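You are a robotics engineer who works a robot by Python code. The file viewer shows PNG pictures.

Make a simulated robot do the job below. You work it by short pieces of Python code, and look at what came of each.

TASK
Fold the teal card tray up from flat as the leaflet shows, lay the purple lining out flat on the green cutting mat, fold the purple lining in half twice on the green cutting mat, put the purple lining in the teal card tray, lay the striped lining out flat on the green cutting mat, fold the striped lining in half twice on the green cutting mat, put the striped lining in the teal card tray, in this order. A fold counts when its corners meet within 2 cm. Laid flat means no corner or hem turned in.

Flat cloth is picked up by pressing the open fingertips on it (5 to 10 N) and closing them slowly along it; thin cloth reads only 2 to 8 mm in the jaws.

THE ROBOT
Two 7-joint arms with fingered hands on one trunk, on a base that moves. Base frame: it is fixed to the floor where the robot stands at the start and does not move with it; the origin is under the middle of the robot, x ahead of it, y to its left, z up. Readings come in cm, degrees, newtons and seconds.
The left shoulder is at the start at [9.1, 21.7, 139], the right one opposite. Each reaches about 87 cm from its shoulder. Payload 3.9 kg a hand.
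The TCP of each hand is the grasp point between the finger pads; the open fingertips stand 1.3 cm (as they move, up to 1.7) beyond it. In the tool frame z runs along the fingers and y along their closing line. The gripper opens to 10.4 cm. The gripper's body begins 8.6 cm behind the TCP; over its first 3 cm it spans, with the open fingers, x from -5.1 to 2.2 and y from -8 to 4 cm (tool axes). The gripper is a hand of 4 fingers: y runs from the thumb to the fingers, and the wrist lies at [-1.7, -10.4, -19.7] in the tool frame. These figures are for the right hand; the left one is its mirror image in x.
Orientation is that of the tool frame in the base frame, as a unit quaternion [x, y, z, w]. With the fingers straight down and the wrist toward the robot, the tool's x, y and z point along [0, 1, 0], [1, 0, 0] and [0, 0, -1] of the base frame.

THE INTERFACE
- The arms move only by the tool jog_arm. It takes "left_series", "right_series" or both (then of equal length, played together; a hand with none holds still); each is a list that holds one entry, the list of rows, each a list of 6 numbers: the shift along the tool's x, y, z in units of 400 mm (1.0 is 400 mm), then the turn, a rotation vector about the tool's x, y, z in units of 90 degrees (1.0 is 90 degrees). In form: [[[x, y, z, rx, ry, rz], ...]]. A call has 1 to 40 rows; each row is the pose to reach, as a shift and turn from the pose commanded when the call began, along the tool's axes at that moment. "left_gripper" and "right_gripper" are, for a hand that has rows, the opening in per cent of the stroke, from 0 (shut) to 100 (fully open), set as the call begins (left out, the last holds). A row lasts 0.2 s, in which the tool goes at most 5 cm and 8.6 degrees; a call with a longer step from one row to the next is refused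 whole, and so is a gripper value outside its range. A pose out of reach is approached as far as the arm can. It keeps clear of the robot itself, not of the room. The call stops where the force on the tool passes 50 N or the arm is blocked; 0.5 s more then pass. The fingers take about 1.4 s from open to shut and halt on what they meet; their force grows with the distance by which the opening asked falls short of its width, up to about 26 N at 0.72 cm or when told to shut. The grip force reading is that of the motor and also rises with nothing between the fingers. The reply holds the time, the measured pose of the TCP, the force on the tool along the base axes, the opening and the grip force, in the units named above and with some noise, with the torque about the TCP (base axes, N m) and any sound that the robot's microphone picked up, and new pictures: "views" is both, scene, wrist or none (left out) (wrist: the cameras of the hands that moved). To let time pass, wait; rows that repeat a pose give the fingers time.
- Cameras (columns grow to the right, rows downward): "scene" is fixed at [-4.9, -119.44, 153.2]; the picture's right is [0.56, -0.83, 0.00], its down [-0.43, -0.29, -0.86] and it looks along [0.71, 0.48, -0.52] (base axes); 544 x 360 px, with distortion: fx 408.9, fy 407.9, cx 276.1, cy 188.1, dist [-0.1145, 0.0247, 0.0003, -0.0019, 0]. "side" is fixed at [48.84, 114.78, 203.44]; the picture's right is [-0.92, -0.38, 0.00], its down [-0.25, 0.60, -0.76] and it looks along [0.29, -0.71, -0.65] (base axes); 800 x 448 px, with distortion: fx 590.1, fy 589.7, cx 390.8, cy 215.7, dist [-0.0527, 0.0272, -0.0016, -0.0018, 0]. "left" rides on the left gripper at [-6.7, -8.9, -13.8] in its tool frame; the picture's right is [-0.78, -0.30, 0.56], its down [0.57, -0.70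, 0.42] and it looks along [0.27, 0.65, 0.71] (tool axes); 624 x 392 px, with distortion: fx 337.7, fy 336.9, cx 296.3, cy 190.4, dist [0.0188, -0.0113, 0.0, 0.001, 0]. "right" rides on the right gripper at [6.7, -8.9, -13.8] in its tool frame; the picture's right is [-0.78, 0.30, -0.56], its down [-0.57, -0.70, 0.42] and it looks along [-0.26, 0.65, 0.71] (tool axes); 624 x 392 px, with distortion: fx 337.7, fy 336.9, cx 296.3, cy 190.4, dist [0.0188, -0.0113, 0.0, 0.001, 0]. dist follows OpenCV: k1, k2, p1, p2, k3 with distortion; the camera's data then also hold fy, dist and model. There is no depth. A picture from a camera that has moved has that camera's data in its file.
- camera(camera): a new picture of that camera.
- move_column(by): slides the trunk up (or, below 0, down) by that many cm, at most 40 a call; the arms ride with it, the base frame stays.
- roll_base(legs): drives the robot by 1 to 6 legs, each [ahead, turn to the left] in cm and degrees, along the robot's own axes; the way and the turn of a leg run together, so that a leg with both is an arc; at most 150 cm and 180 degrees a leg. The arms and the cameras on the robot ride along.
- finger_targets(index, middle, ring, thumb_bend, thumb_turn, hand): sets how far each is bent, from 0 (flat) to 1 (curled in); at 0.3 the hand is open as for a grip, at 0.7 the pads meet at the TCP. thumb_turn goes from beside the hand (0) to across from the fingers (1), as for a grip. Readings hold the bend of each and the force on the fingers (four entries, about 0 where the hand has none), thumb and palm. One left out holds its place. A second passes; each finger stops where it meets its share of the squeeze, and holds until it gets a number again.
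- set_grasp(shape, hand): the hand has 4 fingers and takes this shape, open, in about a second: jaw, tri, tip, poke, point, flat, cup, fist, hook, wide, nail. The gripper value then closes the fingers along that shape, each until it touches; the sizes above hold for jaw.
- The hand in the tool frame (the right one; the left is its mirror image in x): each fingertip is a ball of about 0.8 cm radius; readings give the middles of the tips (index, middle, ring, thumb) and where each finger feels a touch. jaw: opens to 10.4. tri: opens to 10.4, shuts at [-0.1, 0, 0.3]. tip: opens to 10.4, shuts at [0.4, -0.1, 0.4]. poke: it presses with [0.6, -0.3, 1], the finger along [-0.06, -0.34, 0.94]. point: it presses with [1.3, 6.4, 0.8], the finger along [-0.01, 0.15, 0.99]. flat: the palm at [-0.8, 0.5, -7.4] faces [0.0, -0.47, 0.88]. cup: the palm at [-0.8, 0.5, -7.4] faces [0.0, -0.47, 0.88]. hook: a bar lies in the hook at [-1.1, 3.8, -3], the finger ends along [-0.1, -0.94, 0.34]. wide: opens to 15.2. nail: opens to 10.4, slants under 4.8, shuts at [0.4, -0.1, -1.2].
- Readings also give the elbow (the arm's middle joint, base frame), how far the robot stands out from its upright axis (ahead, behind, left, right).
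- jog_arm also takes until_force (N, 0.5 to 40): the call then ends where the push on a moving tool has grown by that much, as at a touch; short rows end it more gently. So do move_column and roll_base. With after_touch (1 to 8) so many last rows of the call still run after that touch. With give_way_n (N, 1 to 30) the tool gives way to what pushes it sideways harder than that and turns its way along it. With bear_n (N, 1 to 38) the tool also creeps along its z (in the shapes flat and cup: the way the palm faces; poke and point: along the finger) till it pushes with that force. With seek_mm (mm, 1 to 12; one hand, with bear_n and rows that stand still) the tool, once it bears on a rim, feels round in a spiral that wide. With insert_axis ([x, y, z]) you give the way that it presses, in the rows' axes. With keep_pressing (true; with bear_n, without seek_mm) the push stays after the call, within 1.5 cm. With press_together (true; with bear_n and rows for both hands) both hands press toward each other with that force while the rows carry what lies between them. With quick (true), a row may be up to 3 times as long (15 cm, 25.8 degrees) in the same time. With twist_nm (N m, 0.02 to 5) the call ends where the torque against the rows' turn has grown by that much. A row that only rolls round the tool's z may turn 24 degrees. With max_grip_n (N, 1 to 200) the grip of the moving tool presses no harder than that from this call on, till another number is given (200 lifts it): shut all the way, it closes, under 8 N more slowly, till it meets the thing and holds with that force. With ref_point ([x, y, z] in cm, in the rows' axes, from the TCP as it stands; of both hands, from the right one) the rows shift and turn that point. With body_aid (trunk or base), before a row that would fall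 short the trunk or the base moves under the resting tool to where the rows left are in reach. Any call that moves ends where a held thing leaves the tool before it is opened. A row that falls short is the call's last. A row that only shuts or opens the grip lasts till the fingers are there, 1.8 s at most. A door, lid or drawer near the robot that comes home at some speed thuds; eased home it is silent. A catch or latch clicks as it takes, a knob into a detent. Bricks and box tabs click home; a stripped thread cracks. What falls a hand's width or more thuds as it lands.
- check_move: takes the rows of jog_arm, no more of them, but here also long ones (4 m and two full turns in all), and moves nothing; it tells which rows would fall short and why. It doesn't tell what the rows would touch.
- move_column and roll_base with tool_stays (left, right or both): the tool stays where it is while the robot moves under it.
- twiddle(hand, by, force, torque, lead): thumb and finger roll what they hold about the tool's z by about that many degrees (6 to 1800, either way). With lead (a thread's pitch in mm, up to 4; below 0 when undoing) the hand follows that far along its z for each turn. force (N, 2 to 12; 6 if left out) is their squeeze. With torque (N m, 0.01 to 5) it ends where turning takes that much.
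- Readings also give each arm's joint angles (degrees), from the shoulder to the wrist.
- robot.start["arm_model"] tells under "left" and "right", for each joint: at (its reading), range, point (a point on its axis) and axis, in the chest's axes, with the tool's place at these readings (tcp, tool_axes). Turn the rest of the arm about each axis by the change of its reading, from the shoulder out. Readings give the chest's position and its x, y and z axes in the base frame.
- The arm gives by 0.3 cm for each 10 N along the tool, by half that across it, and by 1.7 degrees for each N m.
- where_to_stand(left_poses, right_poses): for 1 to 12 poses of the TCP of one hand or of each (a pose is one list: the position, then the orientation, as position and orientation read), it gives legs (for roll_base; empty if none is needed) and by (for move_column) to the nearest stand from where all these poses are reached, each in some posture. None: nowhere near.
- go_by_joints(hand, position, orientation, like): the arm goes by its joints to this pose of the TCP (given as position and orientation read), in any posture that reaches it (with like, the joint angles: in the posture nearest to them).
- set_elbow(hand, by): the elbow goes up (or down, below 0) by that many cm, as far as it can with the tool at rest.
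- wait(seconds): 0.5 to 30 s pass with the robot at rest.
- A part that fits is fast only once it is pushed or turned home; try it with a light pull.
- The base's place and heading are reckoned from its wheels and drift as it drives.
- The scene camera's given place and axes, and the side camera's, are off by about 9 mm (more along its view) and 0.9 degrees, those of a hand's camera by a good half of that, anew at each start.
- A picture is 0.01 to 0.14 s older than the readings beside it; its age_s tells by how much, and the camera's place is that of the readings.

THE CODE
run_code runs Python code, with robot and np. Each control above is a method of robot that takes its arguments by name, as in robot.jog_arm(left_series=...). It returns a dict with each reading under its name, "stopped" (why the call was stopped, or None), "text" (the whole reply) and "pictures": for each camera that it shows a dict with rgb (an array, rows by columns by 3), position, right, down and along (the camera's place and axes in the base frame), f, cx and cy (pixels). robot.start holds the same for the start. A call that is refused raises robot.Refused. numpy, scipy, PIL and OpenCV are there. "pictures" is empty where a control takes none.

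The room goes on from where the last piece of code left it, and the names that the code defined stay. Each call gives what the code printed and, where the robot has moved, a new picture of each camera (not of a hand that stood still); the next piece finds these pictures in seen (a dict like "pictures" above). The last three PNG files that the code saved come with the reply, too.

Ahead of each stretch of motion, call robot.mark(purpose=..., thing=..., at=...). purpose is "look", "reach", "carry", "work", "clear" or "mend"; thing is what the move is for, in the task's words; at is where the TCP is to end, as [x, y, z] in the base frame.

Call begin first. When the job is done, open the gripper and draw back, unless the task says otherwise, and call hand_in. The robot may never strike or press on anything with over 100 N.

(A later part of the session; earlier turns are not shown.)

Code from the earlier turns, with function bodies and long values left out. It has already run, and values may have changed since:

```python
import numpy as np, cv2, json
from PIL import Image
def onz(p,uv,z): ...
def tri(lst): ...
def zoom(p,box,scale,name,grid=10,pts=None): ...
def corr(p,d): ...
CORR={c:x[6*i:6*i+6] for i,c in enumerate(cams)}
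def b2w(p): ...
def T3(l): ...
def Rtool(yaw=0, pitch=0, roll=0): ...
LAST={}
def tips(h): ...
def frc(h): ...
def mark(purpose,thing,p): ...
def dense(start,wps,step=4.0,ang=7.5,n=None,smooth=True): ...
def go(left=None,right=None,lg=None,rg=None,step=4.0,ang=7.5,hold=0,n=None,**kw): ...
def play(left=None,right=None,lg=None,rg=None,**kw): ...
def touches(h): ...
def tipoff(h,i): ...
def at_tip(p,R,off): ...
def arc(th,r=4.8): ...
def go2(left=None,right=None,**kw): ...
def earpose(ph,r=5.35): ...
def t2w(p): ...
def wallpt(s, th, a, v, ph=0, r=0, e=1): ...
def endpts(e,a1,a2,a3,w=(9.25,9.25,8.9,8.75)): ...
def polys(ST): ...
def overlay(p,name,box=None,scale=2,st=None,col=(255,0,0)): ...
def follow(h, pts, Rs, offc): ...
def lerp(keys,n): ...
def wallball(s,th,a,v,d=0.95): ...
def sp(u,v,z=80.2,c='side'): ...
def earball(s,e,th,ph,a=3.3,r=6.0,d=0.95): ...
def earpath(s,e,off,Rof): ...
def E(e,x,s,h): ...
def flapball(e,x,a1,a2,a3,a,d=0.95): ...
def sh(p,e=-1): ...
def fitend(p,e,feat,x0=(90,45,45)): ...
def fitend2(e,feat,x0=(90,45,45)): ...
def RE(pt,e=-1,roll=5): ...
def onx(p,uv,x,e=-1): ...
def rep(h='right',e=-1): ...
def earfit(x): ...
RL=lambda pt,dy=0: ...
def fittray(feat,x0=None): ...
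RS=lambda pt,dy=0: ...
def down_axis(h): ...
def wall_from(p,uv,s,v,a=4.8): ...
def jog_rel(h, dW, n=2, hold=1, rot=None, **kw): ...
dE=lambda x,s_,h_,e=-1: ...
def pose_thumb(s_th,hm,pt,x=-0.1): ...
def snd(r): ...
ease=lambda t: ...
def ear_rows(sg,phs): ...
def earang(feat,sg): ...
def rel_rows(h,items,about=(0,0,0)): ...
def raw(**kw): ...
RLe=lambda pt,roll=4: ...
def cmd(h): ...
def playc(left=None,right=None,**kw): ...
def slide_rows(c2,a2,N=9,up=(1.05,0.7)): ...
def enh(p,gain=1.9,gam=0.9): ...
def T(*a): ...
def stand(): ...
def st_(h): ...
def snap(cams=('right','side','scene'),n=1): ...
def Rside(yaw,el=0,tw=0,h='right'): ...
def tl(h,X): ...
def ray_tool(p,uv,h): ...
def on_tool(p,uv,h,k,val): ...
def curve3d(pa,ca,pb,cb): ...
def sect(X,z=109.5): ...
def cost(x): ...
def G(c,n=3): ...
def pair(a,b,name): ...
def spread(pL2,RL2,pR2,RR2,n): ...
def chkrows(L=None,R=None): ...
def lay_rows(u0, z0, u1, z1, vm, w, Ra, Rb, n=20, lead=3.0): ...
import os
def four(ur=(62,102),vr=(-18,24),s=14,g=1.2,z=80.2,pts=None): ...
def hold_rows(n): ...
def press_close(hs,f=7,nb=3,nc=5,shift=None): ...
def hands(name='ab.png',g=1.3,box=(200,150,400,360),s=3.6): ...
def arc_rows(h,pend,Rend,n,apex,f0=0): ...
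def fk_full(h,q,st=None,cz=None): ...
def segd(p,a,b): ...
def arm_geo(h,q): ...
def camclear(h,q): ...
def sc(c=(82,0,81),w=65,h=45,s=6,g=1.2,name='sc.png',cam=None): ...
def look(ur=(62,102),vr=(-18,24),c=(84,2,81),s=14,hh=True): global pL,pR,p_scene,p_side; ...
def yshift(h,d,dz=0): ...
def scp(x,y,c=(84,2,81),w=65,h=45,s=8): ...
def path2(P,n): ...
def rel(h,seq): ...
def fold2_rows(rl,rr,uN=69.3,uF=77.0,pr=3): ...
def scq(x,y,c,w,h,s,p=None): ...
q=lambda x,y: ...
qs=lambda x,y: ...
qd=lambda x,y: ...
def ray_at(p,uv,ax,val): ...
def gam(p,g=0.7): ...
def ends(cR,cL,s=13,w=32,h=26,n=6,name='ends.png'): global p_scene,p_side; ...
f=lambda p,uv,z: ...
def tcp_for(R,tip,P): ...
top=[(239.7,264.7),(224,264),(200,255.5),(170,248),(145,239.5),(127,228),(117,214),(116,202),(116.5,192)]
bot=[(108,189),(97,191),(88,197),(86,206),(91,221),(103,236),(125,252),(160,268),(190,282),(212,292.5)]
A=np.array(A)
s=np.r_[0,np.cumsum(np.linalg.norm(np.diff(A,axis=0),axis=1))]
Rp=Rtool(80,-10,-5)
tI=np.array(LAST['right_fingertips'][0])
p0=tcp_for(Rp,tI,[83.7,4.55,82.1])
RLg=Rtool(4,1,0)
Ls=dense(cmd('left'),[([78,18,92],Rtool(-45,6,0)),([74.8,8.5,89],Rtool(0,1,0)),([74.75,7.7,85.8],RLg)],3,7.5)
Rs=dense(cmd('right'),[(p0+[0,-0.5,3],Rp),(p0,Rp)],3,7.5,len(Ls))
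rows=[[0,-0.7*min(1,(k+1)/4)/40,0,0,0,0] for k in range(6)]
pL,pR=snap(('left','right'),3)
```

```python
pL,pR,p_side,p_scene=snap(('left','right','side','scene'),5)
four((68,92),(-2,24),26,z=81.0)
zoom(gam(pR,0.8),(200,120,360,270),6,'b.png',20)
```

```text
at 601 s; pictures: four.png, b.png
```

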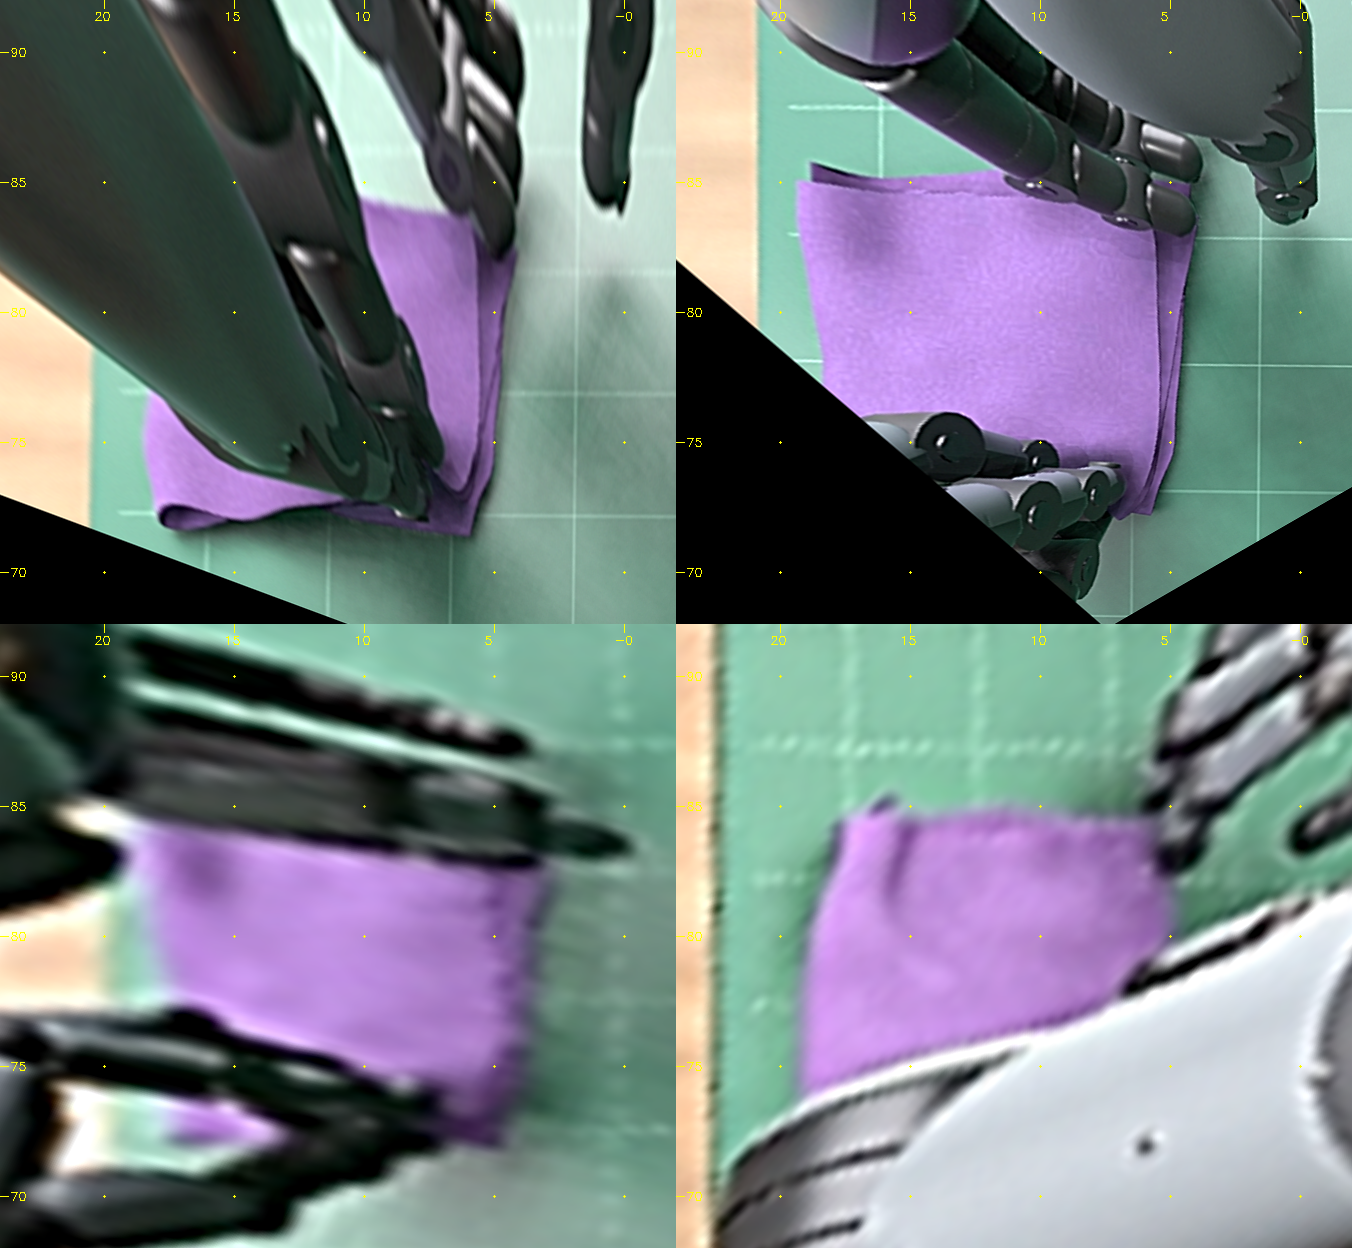

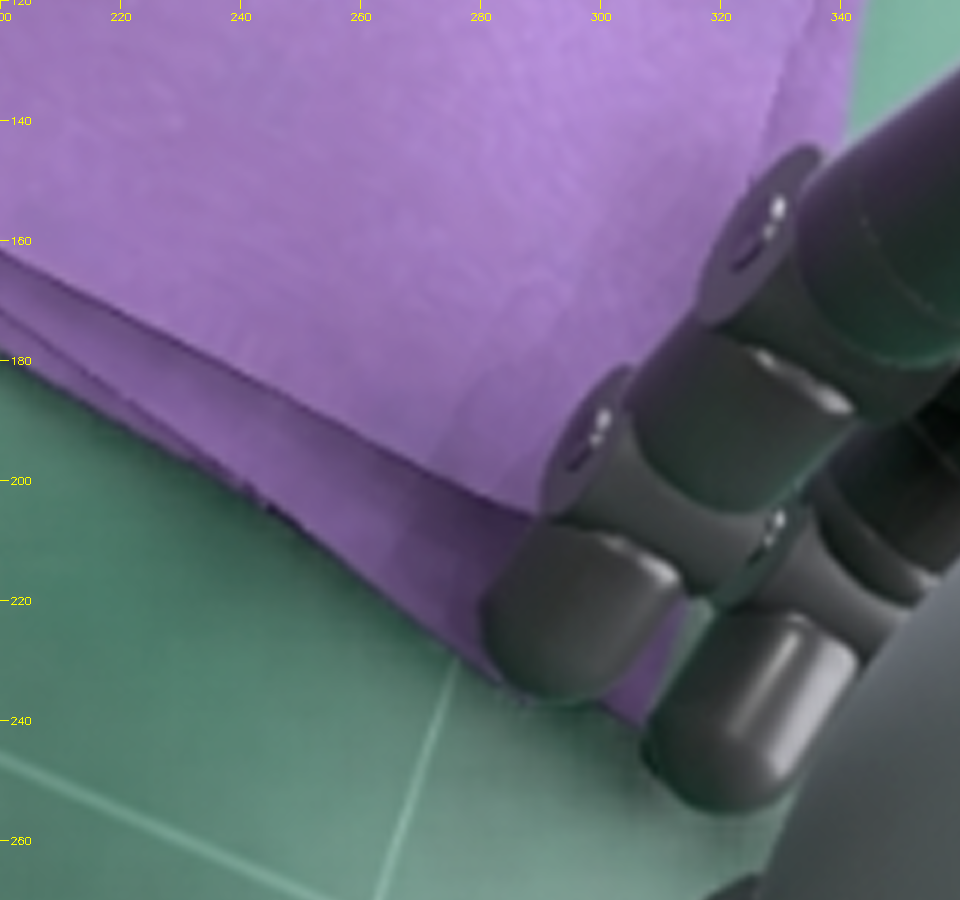

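```python
mark('clear','purple lining',[70,14,90])
Ls=rel('left',[(0,0,0),(-0.3,0,0),(-1.2,0,-0.05),(-2.2,0,0.0),(-3.1,0,0.4),(-3.6,0.2,2.0),(-3.6,0.6,4.5)])
Ls+=dense(Ls[-1],[([73,16,91],Rtool(-35,10,0)),([80,22,92],Rtool(-70,8,0))],3,7.5)
play(Ls[:6],None,lg=24)
pr_,Rr=cmd('right')
Rs=[(pr_+[0,-0.3,0.7],Rr),(pr_+[0,-1.0,2.2],Rr)]
Rs+=dense(Rs[-1],[([85,-1,88],Rtool(80,12,-3))],3,7.5)
play(Ls[6:],Rs)
pL,pR,p_side,p_scene=snap(('left','right','side','scene'),5)
four((68,92),(-2,24),26,z=80.8)
Image.fromarray(np.hstack([gam(pL,0.8)['rgb'],gam(pR,0.8)['rgb']])).save('hh.png')
```

```text
> stops so far: 2, the hardest at 80 N
  > stops so far: 2, the hardest at 80 N
at 606 s; pictures: scene, right, left, side, four.png, hh.png
```

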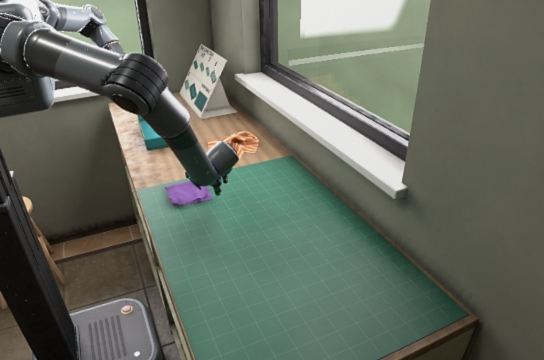

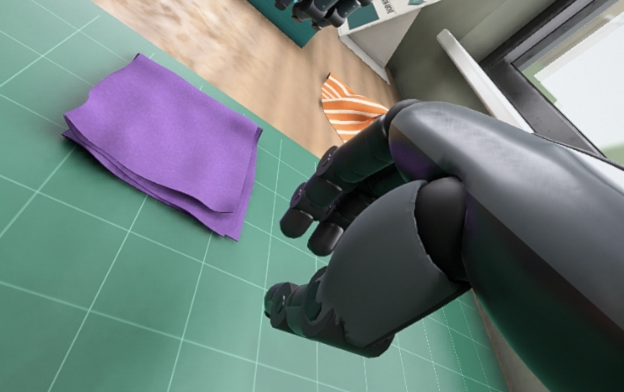

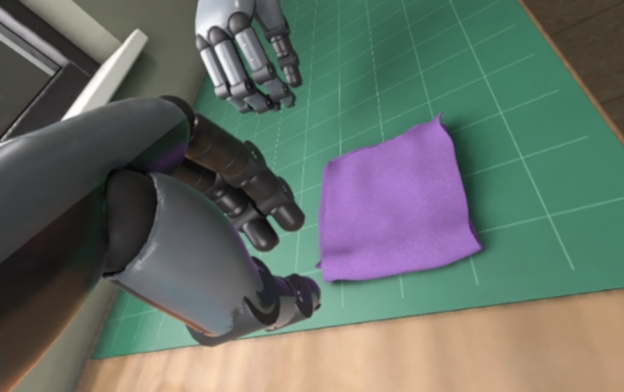

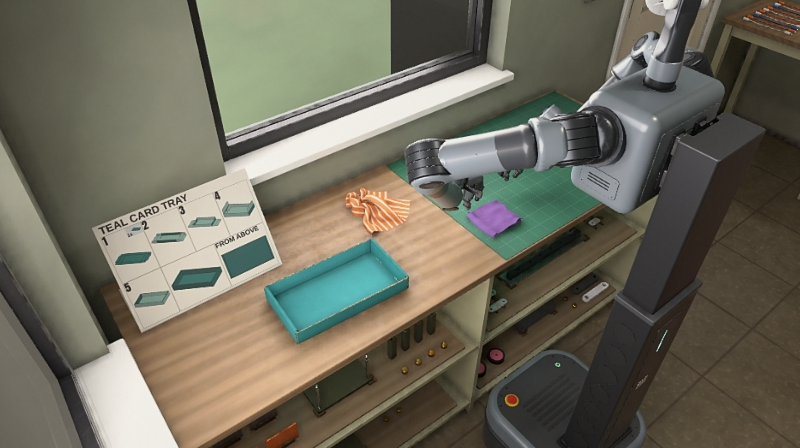

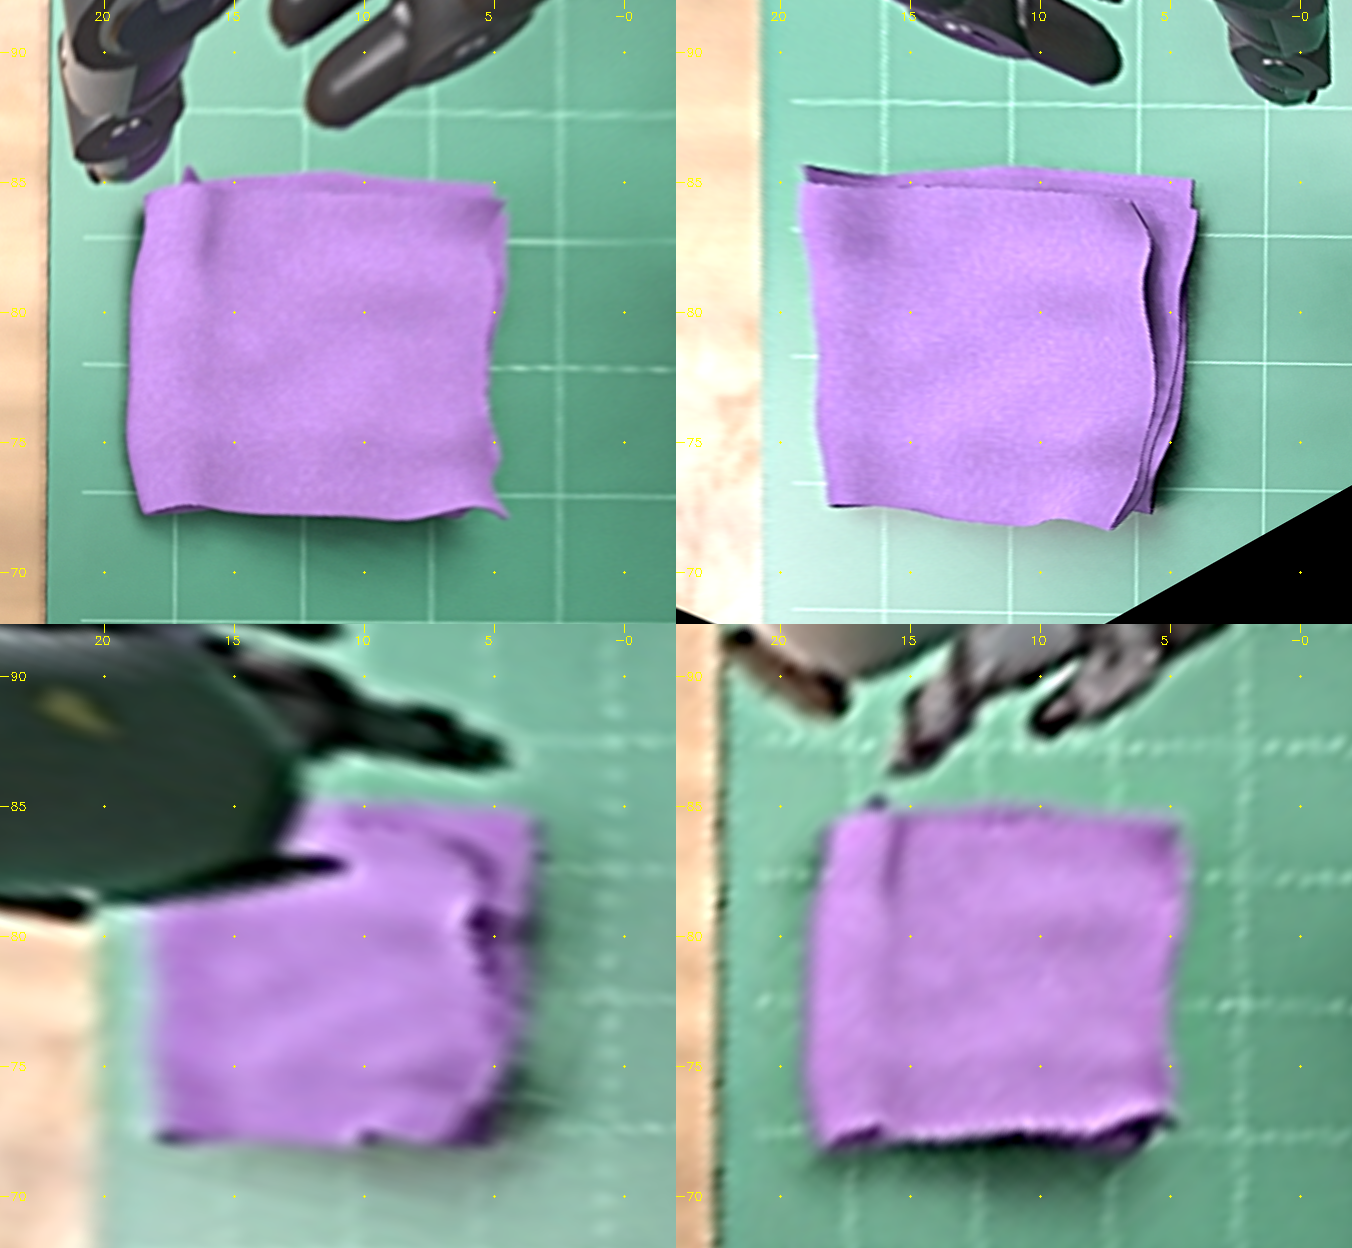

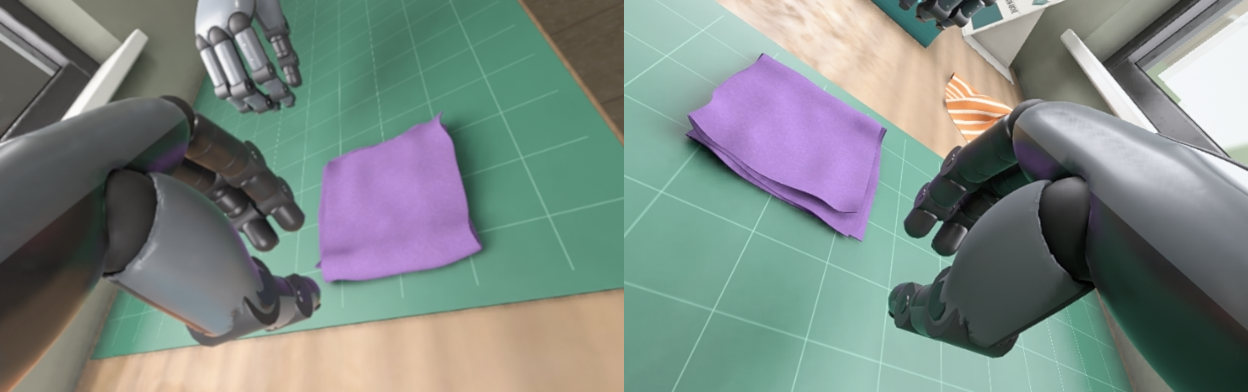

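```python
zoom(gam(pL,0.9),(305,135,365,195),14,'a1.png',10);zoom(gam(pR,0.7),(190,190,250,250),14,'a2.png',10)
pair('a1.png','a2.png','ab.png');os.remove('a1.png');os.remove('a2.png')
zoom(gam(pR,0.6),(50,100,250,250),6,'b.png',20)
```

```text
at 606 s; pictures: ab.png, b.png
```

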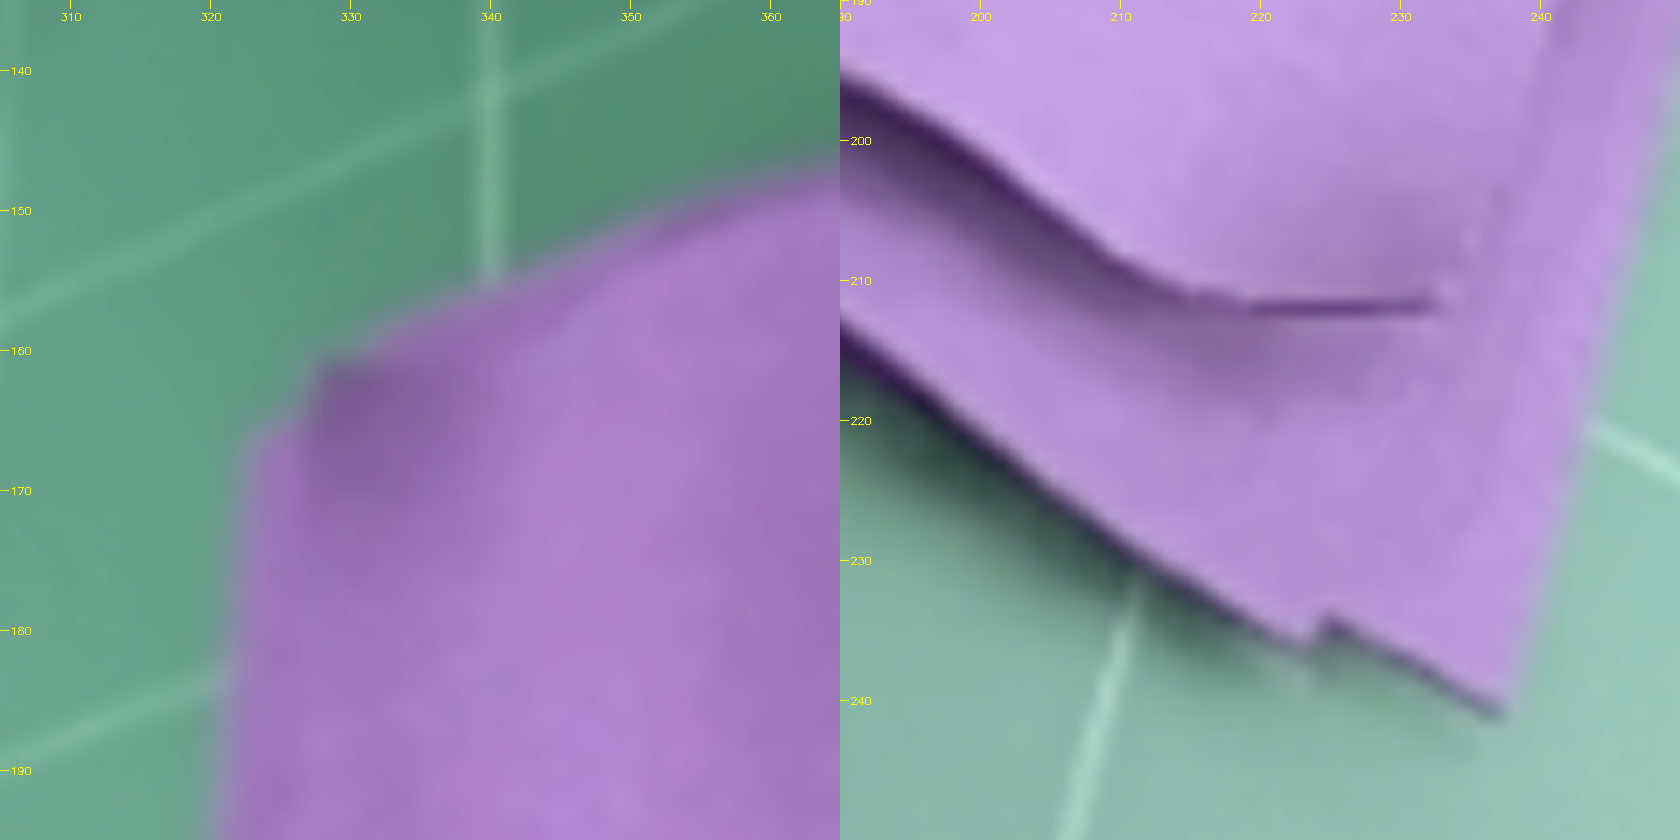

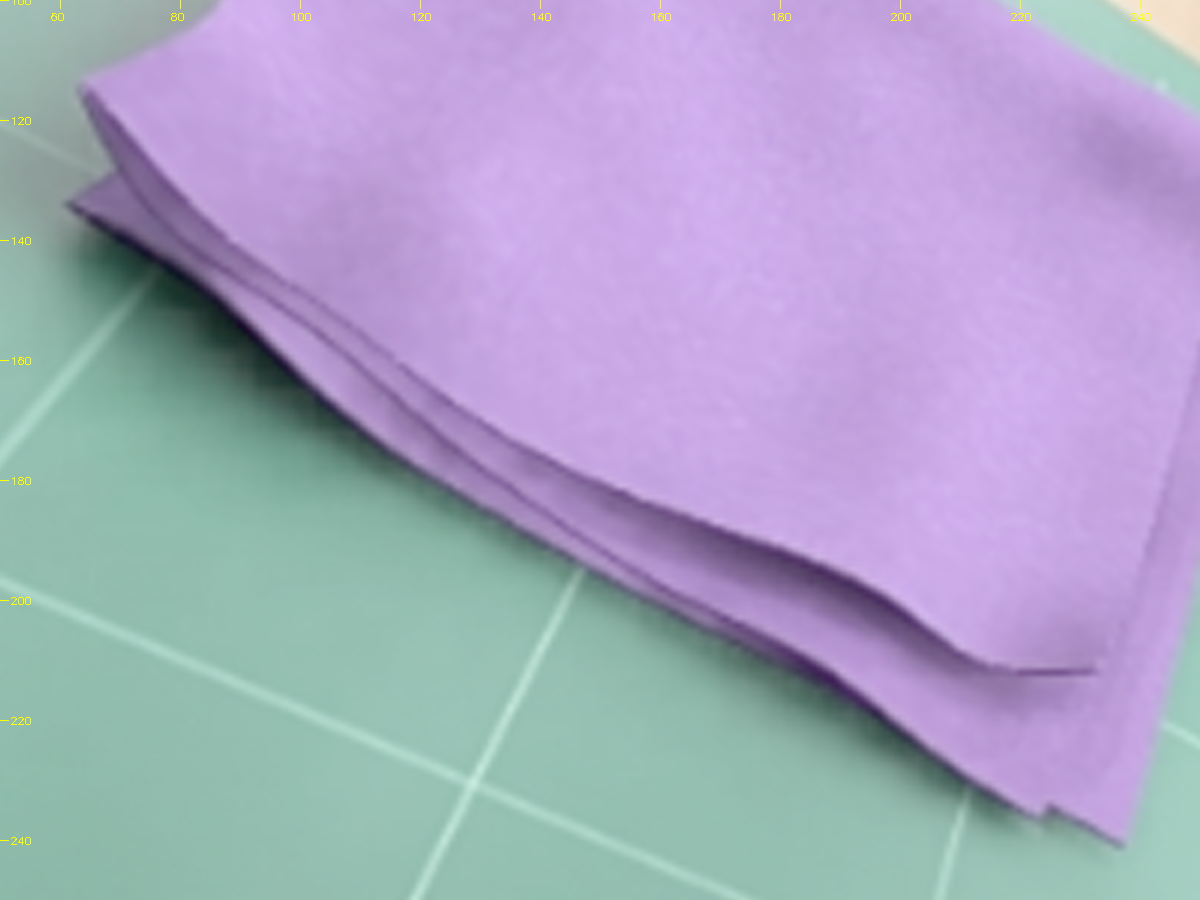

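```python
A=T((pL,(327.7,160.5)),(pR,(233,212)))[0];C=T((pL,(322.5,166)),(pR,(237.5,241)))[0]
B=np.round(np.ravel(b2w(onz(pR,(223.5,236.8),80.8))),1)
print(A,B,C,[round(np.linalg.norm(x-y),2) for x,y in((A,B),(A,C),(B,C))],[round(np.linalg.norm((x-y)[:2]),2) for x,y in((A,B),(A,C),(B,C))])
zoom(gam(pL,0.9),(305,235,365,295),14,'a1.png',10);zoom(gam(pR,0.7),(225,105,285,165),14,'a2.png',10)
pair('a1.png','a2.png','ab.png');os.remove('a1.png');os.remove('a2.png')
zoom(gam(pR,0.35),(120,170,250,250),10,'b.png',20)
```

```text
[83.8  5.6 81.8] [84.   3.9 80.8] [85.3  4.5 80.3] [np.float64(1.98), np.float64(2.39), np.float64(1.52)] [np.float64(1.71), np.float64(1.86), np.float64(1.43)]
at 606 s; pictures: ab.png, b.png
```

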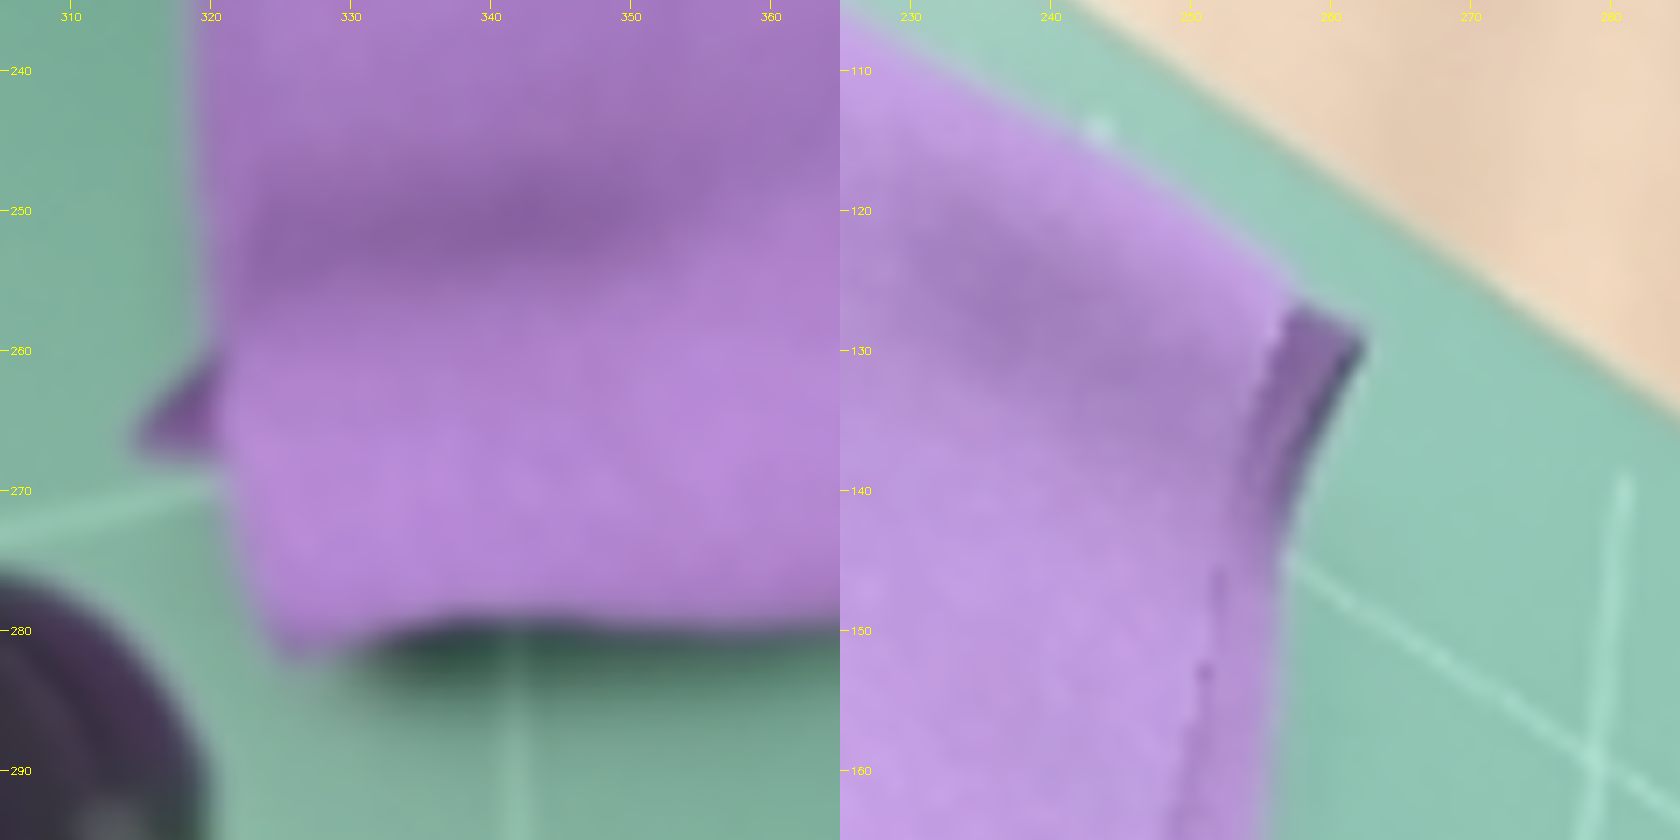

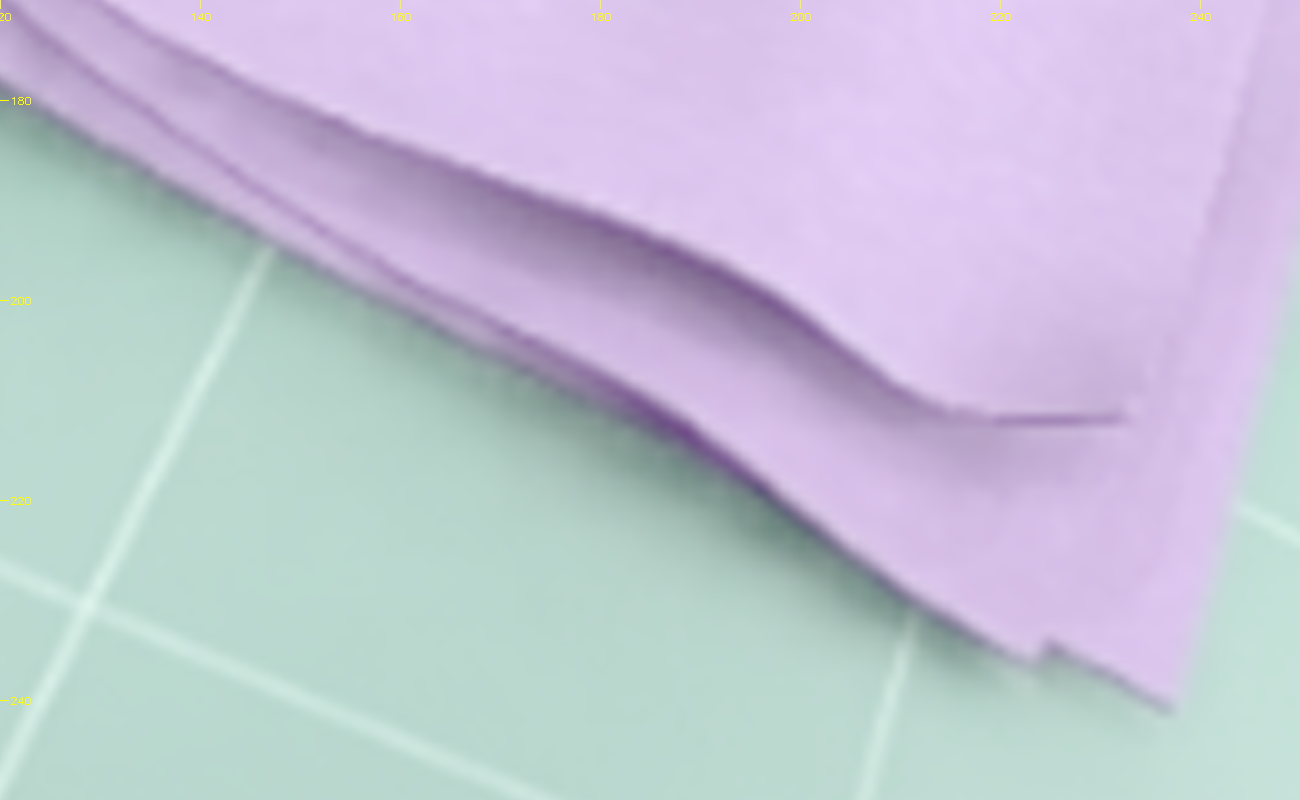

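```python
Rp=Rtool(80,-8,-12)
tI=np.array(LAST['right_fingertips'][0])
W_=[tcp_for(Rp,tI,q) for q in ([83.0,5.6,85.0],[83.1,6.0,82.7],[83.6,5.7,82.05],[83.95,5.45,81.65])]
mark('work','purple lining',W_[-1])
go(right=[(w,Rp) for w in W_],step=1.0,ang=6)
raw(right_series=hold_rows(7),bear_n=10)
st_('right');print(np.round(tips('right'),2))
p,R_=cmd('right')
mark('clear','purple lining',[85,-1,88])
go(right=[(p+[0,-0.1,0.8],R_),(p+[0,-0.8,2.5],R_),([85,-1,88],Rtool(80,12,-3))],step=1.6)
pL,pR=snap(('left','right'),5)
zoom(gam(pL,0.9),(305,135,365,195),14,'a1.png',10);zoom(gam(pR,0.7),(190,190,250,250),14,'a2.png',10)
pair('a1.png','a2.png','ab.png');os.remove('a1.png');os.remove('a2.png')
```

```text
> stops so far: 2, the hardest at 80 N
  > stops so far: 2, the hardest at 80 N
right 610.8 None p [84.46  3.69 82.04] F [-2.2 -0.1 11.3] open 2.49 grip 0.1 ff [0.0, 0.0, 0.1, 0.0, 0.1, 0.1] bend [0.61, 0.6, 0.61, 0.6, 1.0]
[[84.13  5.6  81.31]
 [85.9   5.4  81.63]
 [87.79  5.14 82.34]
 [84.24  1.63 81.95]]
  > stops so far: 2, the hardest at 80 N
Traceback (most recent call last):
  File "code241", line 11, in <module>
    pL,pR=snap(('left','right'),5)
          ~~~~^^^^^^^^^^^^^^^^^^^^
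  File "code139", line 2, in snap
    return [G(c,n) for c in cams]
            ~^^^^^
  File "code156", line 4, in G
    p=_G0(c,n)
  File "code13", line 2, in G
    def G(c,n=3): return C(grab(c,n),c)
                         ~^^^^^^^^^^^^^
TypeError: 'numpy.ndarray' object is not callable
at 612 s; pictures: scene, side
```

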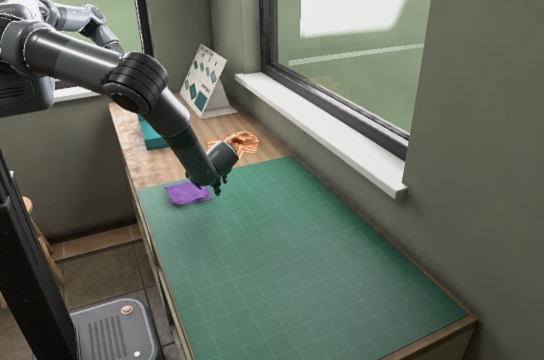

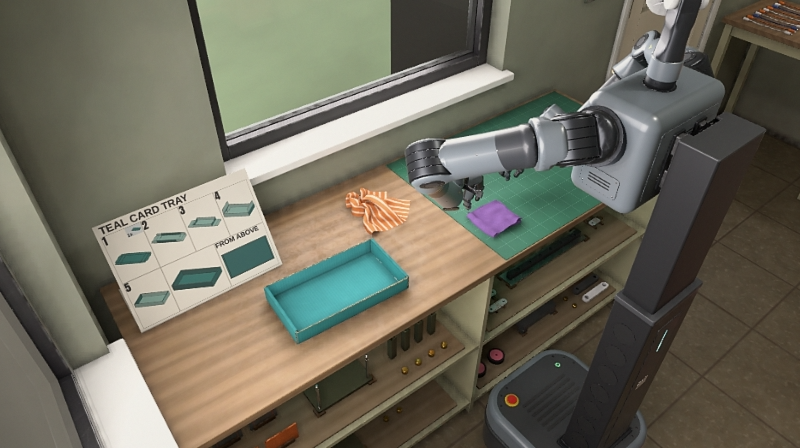

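```python
import linecache,re
hits=[]
for k,v in list(linecache.cache.items()):
    if k.startswith('code') and len(v)>2:
        src=''.join(v[2])
        for m in re.finditer(r'^def (C|A|B|Q|f|q|s)\(',src,re.M):
            hits.append((k,m.group(1)));
            if m.group(1)=='C': print(k);print(src[m.start():m.start()+900]);print('-----')
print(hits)
```

```text
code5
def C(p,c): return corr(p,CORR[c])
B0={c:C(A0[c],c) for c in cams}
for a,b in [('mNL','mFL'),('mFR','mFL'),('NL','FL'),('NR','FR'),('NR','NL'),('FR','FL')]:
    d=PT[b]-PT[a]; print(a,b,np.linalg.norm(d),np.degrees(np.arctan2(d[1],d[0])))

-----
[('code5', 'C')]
at 612 s; pictures: none, as the robot has not moved
```

```python
def C(p,c): return corr(p,CORR[c])
pL,pR=snap(('left','right'),5)
zoom(gam(pL,0.9),(305,135,365,195),14,'a1.png',10);zoom(gam(pR,0.7),(190,190,250,250),14,'a2.png',10)
pair('a1.png','a2.png','ab.png');os.remove('a1.png');os.remove('a2.png')
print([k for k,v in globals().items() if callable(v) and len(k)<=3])
```

```text
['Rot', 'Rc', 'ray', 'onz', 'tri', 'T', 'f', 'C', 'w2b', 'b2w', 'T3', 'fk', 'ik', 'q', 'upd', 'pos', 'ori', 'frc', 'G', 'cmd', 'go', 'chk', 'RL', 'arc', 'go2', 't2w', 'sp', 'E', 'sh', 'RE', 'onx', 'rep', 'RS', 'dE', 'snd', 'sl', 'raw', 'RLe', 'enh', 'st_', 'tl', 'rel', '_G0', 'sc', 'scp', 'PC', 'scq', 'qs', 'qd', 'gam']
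at 612 s; pictures: ab.png
```

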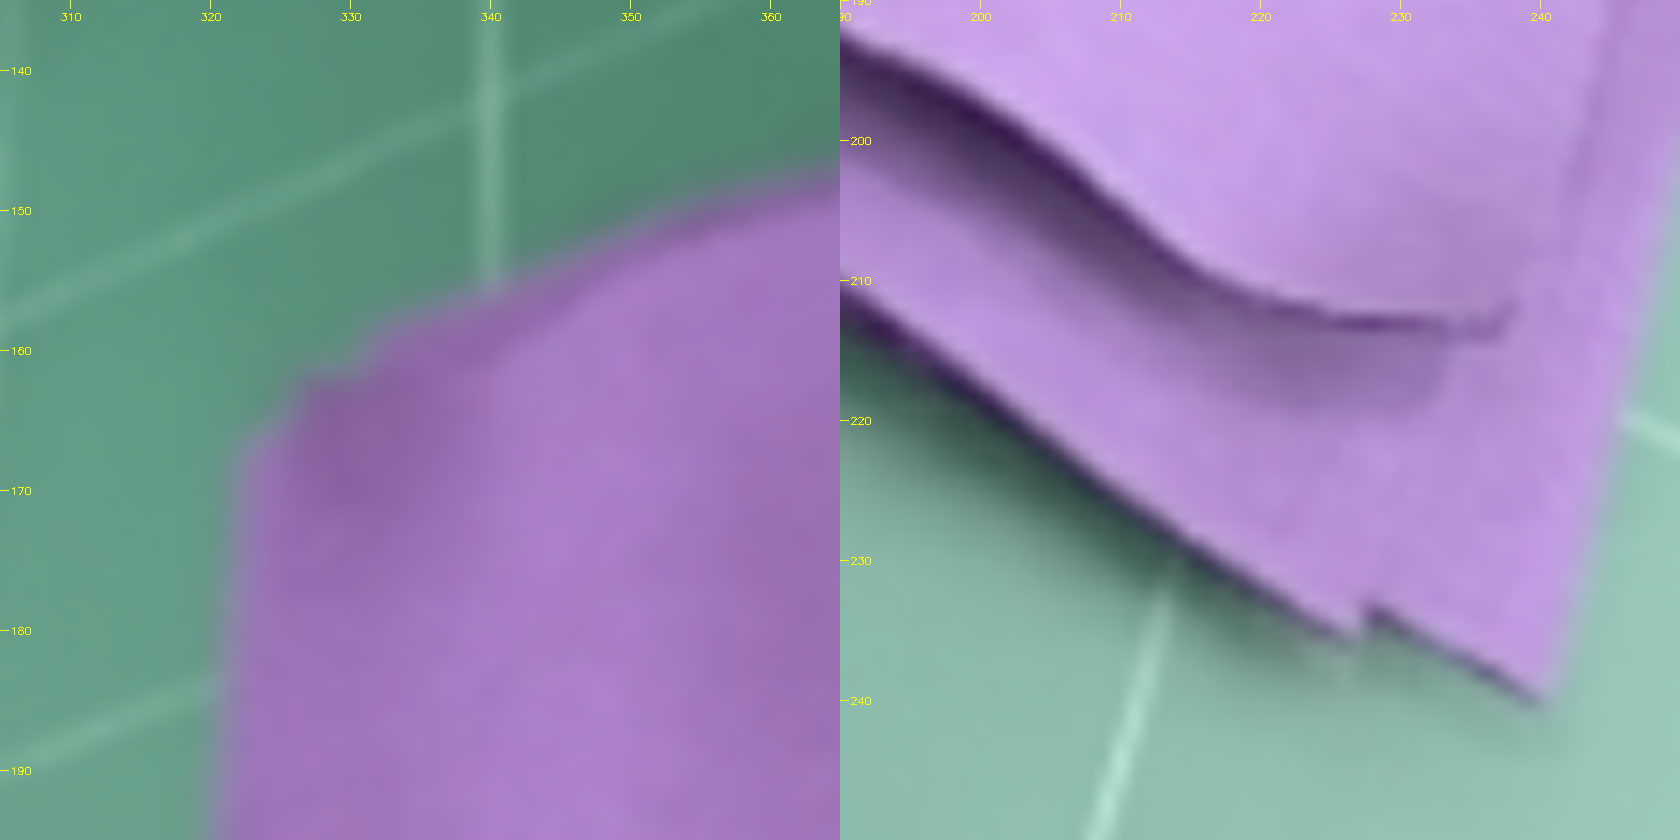

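```python
def tri3(*a): return np.ravel(b2w(tri(list(a))[0]))
cA=tri3((pL,(326.2,161.7)),(pR,(237.3,214.2)));cB=tri3((pL,(332,158.3)),(pR,(226.8,236.2)));cC=tri3((pL,(322.3,166.2)),(pR,(240.3,240.5)))
def gaps(*P):
    for i in range(len(P)):
        for j in range(i+1,len(P)): print(i,j,'3d %.2f xy %.2f'%(np.linalg.norm(P[i]-P[j]),np.linalg.norm((P[i]-P[j])[:2])))
print(np.round([cA,cB,cC],2));gaps(cA,cB,cC)
```

```text
[[84.13  5.36 81.57]
 [84.16  3.96 80.43]
 [85.48  4.34 80.23]]
0 1 3d 1.81 xy 1.40
0 2 3d 2.16 xy 1.69
1 2 3d 1.39 xy 1.38
at 612 s; pictures: none, as the robot has not moved
```

```python
W_=[tcp_for(Rp,tI,q_) for q_ in ([83.4,5.5,84.5],[83.5,5.8,82.5],[83.9,5.45,81.85],[84.25,5.1,81.45])]
mark('work','purple lining',W_[-1])
go(right=[(w,Rp) for w in W_],step=1.0,ang=6)
raw(right_series=hold_rows(16),bear_n=15)
st_('right');print(np.round(tips('right'),2))
p,R_=cmd('right')
mark('clear','purple lining',[85,-1,88])
go(right=[(p+[0,-0.1,0.8],R_),(p+[0,-0.8,2.5],R_),([85,-1,88],Rtool(80,12,-3))],step=1.6)
pL,pR=snap(('left','right'),5)
zoom(gam(pL,0.9),(305,135,365,195),14,'a1.png',10);zoom(gam(pR,0.7),(190,190,250,250),14,'a2.png',10)
pair('a1.png','a2.png','ab.png');os.remove('a1.png');os.remove('a2.png')
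```

```text
> stops so far: 2, the hardest at 80 N
  > stops so far: 2, the hardest at 80 N
right 618.5 None p [84.92  3.31 82.16] F [-3.4 -1.1 16.9] open 2.41 grip 0.1 ff [0.1, 0.0, 0.1, 0.0, 0.0, 0.0] bend [0.61, 0.6, 0.61, 0.6, 1.0]
[[84.59  5.26 81.2 ]
 [86.37  5.02 81.78]
 [88.26  4.75 82.49]
 [84.69  1.25 82.05]]
  > stops so far: 2, the hardest at 80 N
at 620 s; pictures: scene, right, side, ab.png
```

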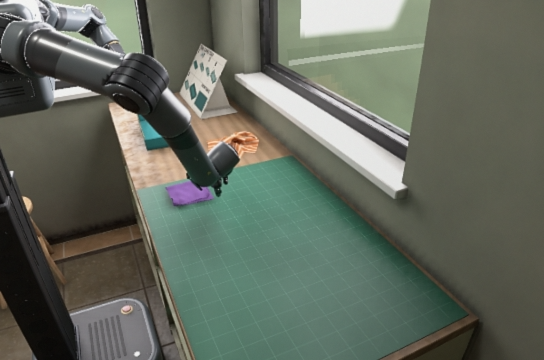

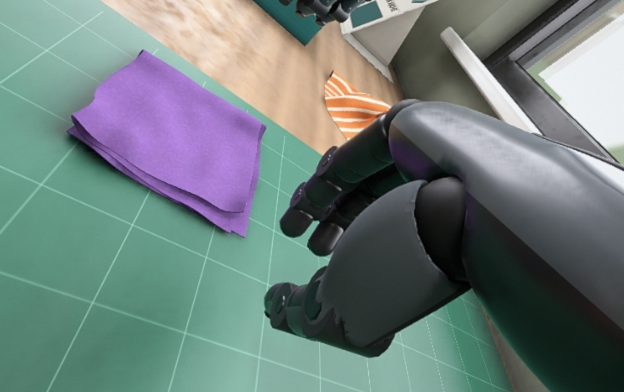

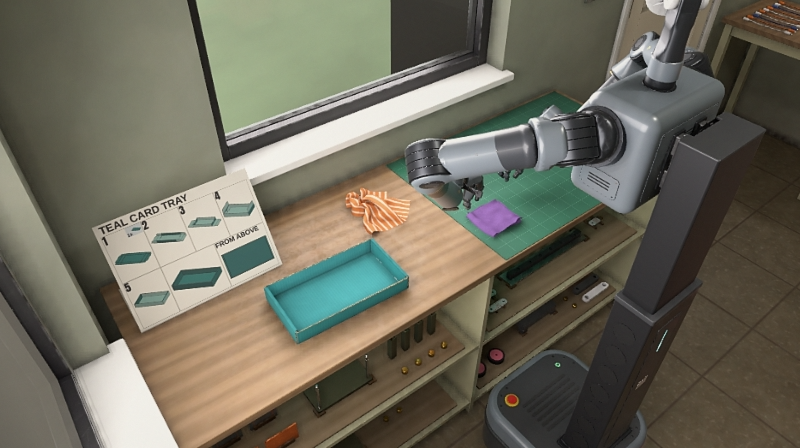

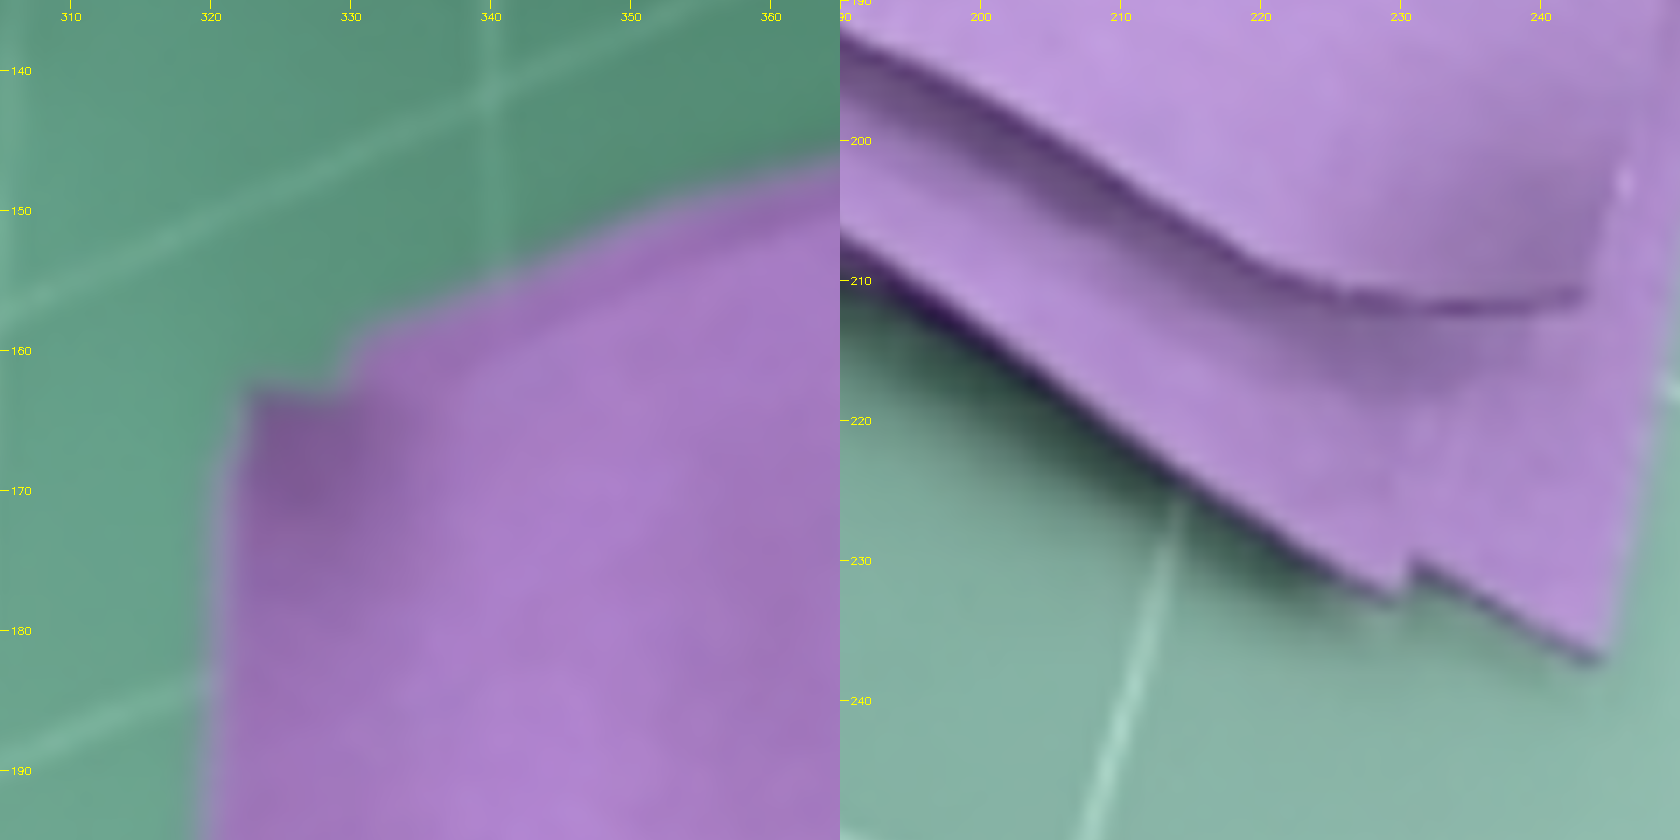

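```python
cA=tri3((pL,(322.5,162.2)),(pR,(243.5,211.6)));cB=tri3((pL,(330.5,159.3)),(pR,(230,233.2)));cC=np.ravel(b2w(onz(pR,(244.8,237.5),80.23)))
print(np.round([cA,cB,cC],2));gaps(cA,cB,cC)
four((68,92),(-2,24),26,z=80.8)
```

```text
[[84.44  5.48 81.76]
 [84.29  4.12 80.47]
 [85.71  4.58 80.23]]
0 1 3d 1.88 xy 1.36
0 2 3d 2.18 xy 1.55
1 2 3d 1.51 xy 1.49
at 620 s; pictures: four.png
```

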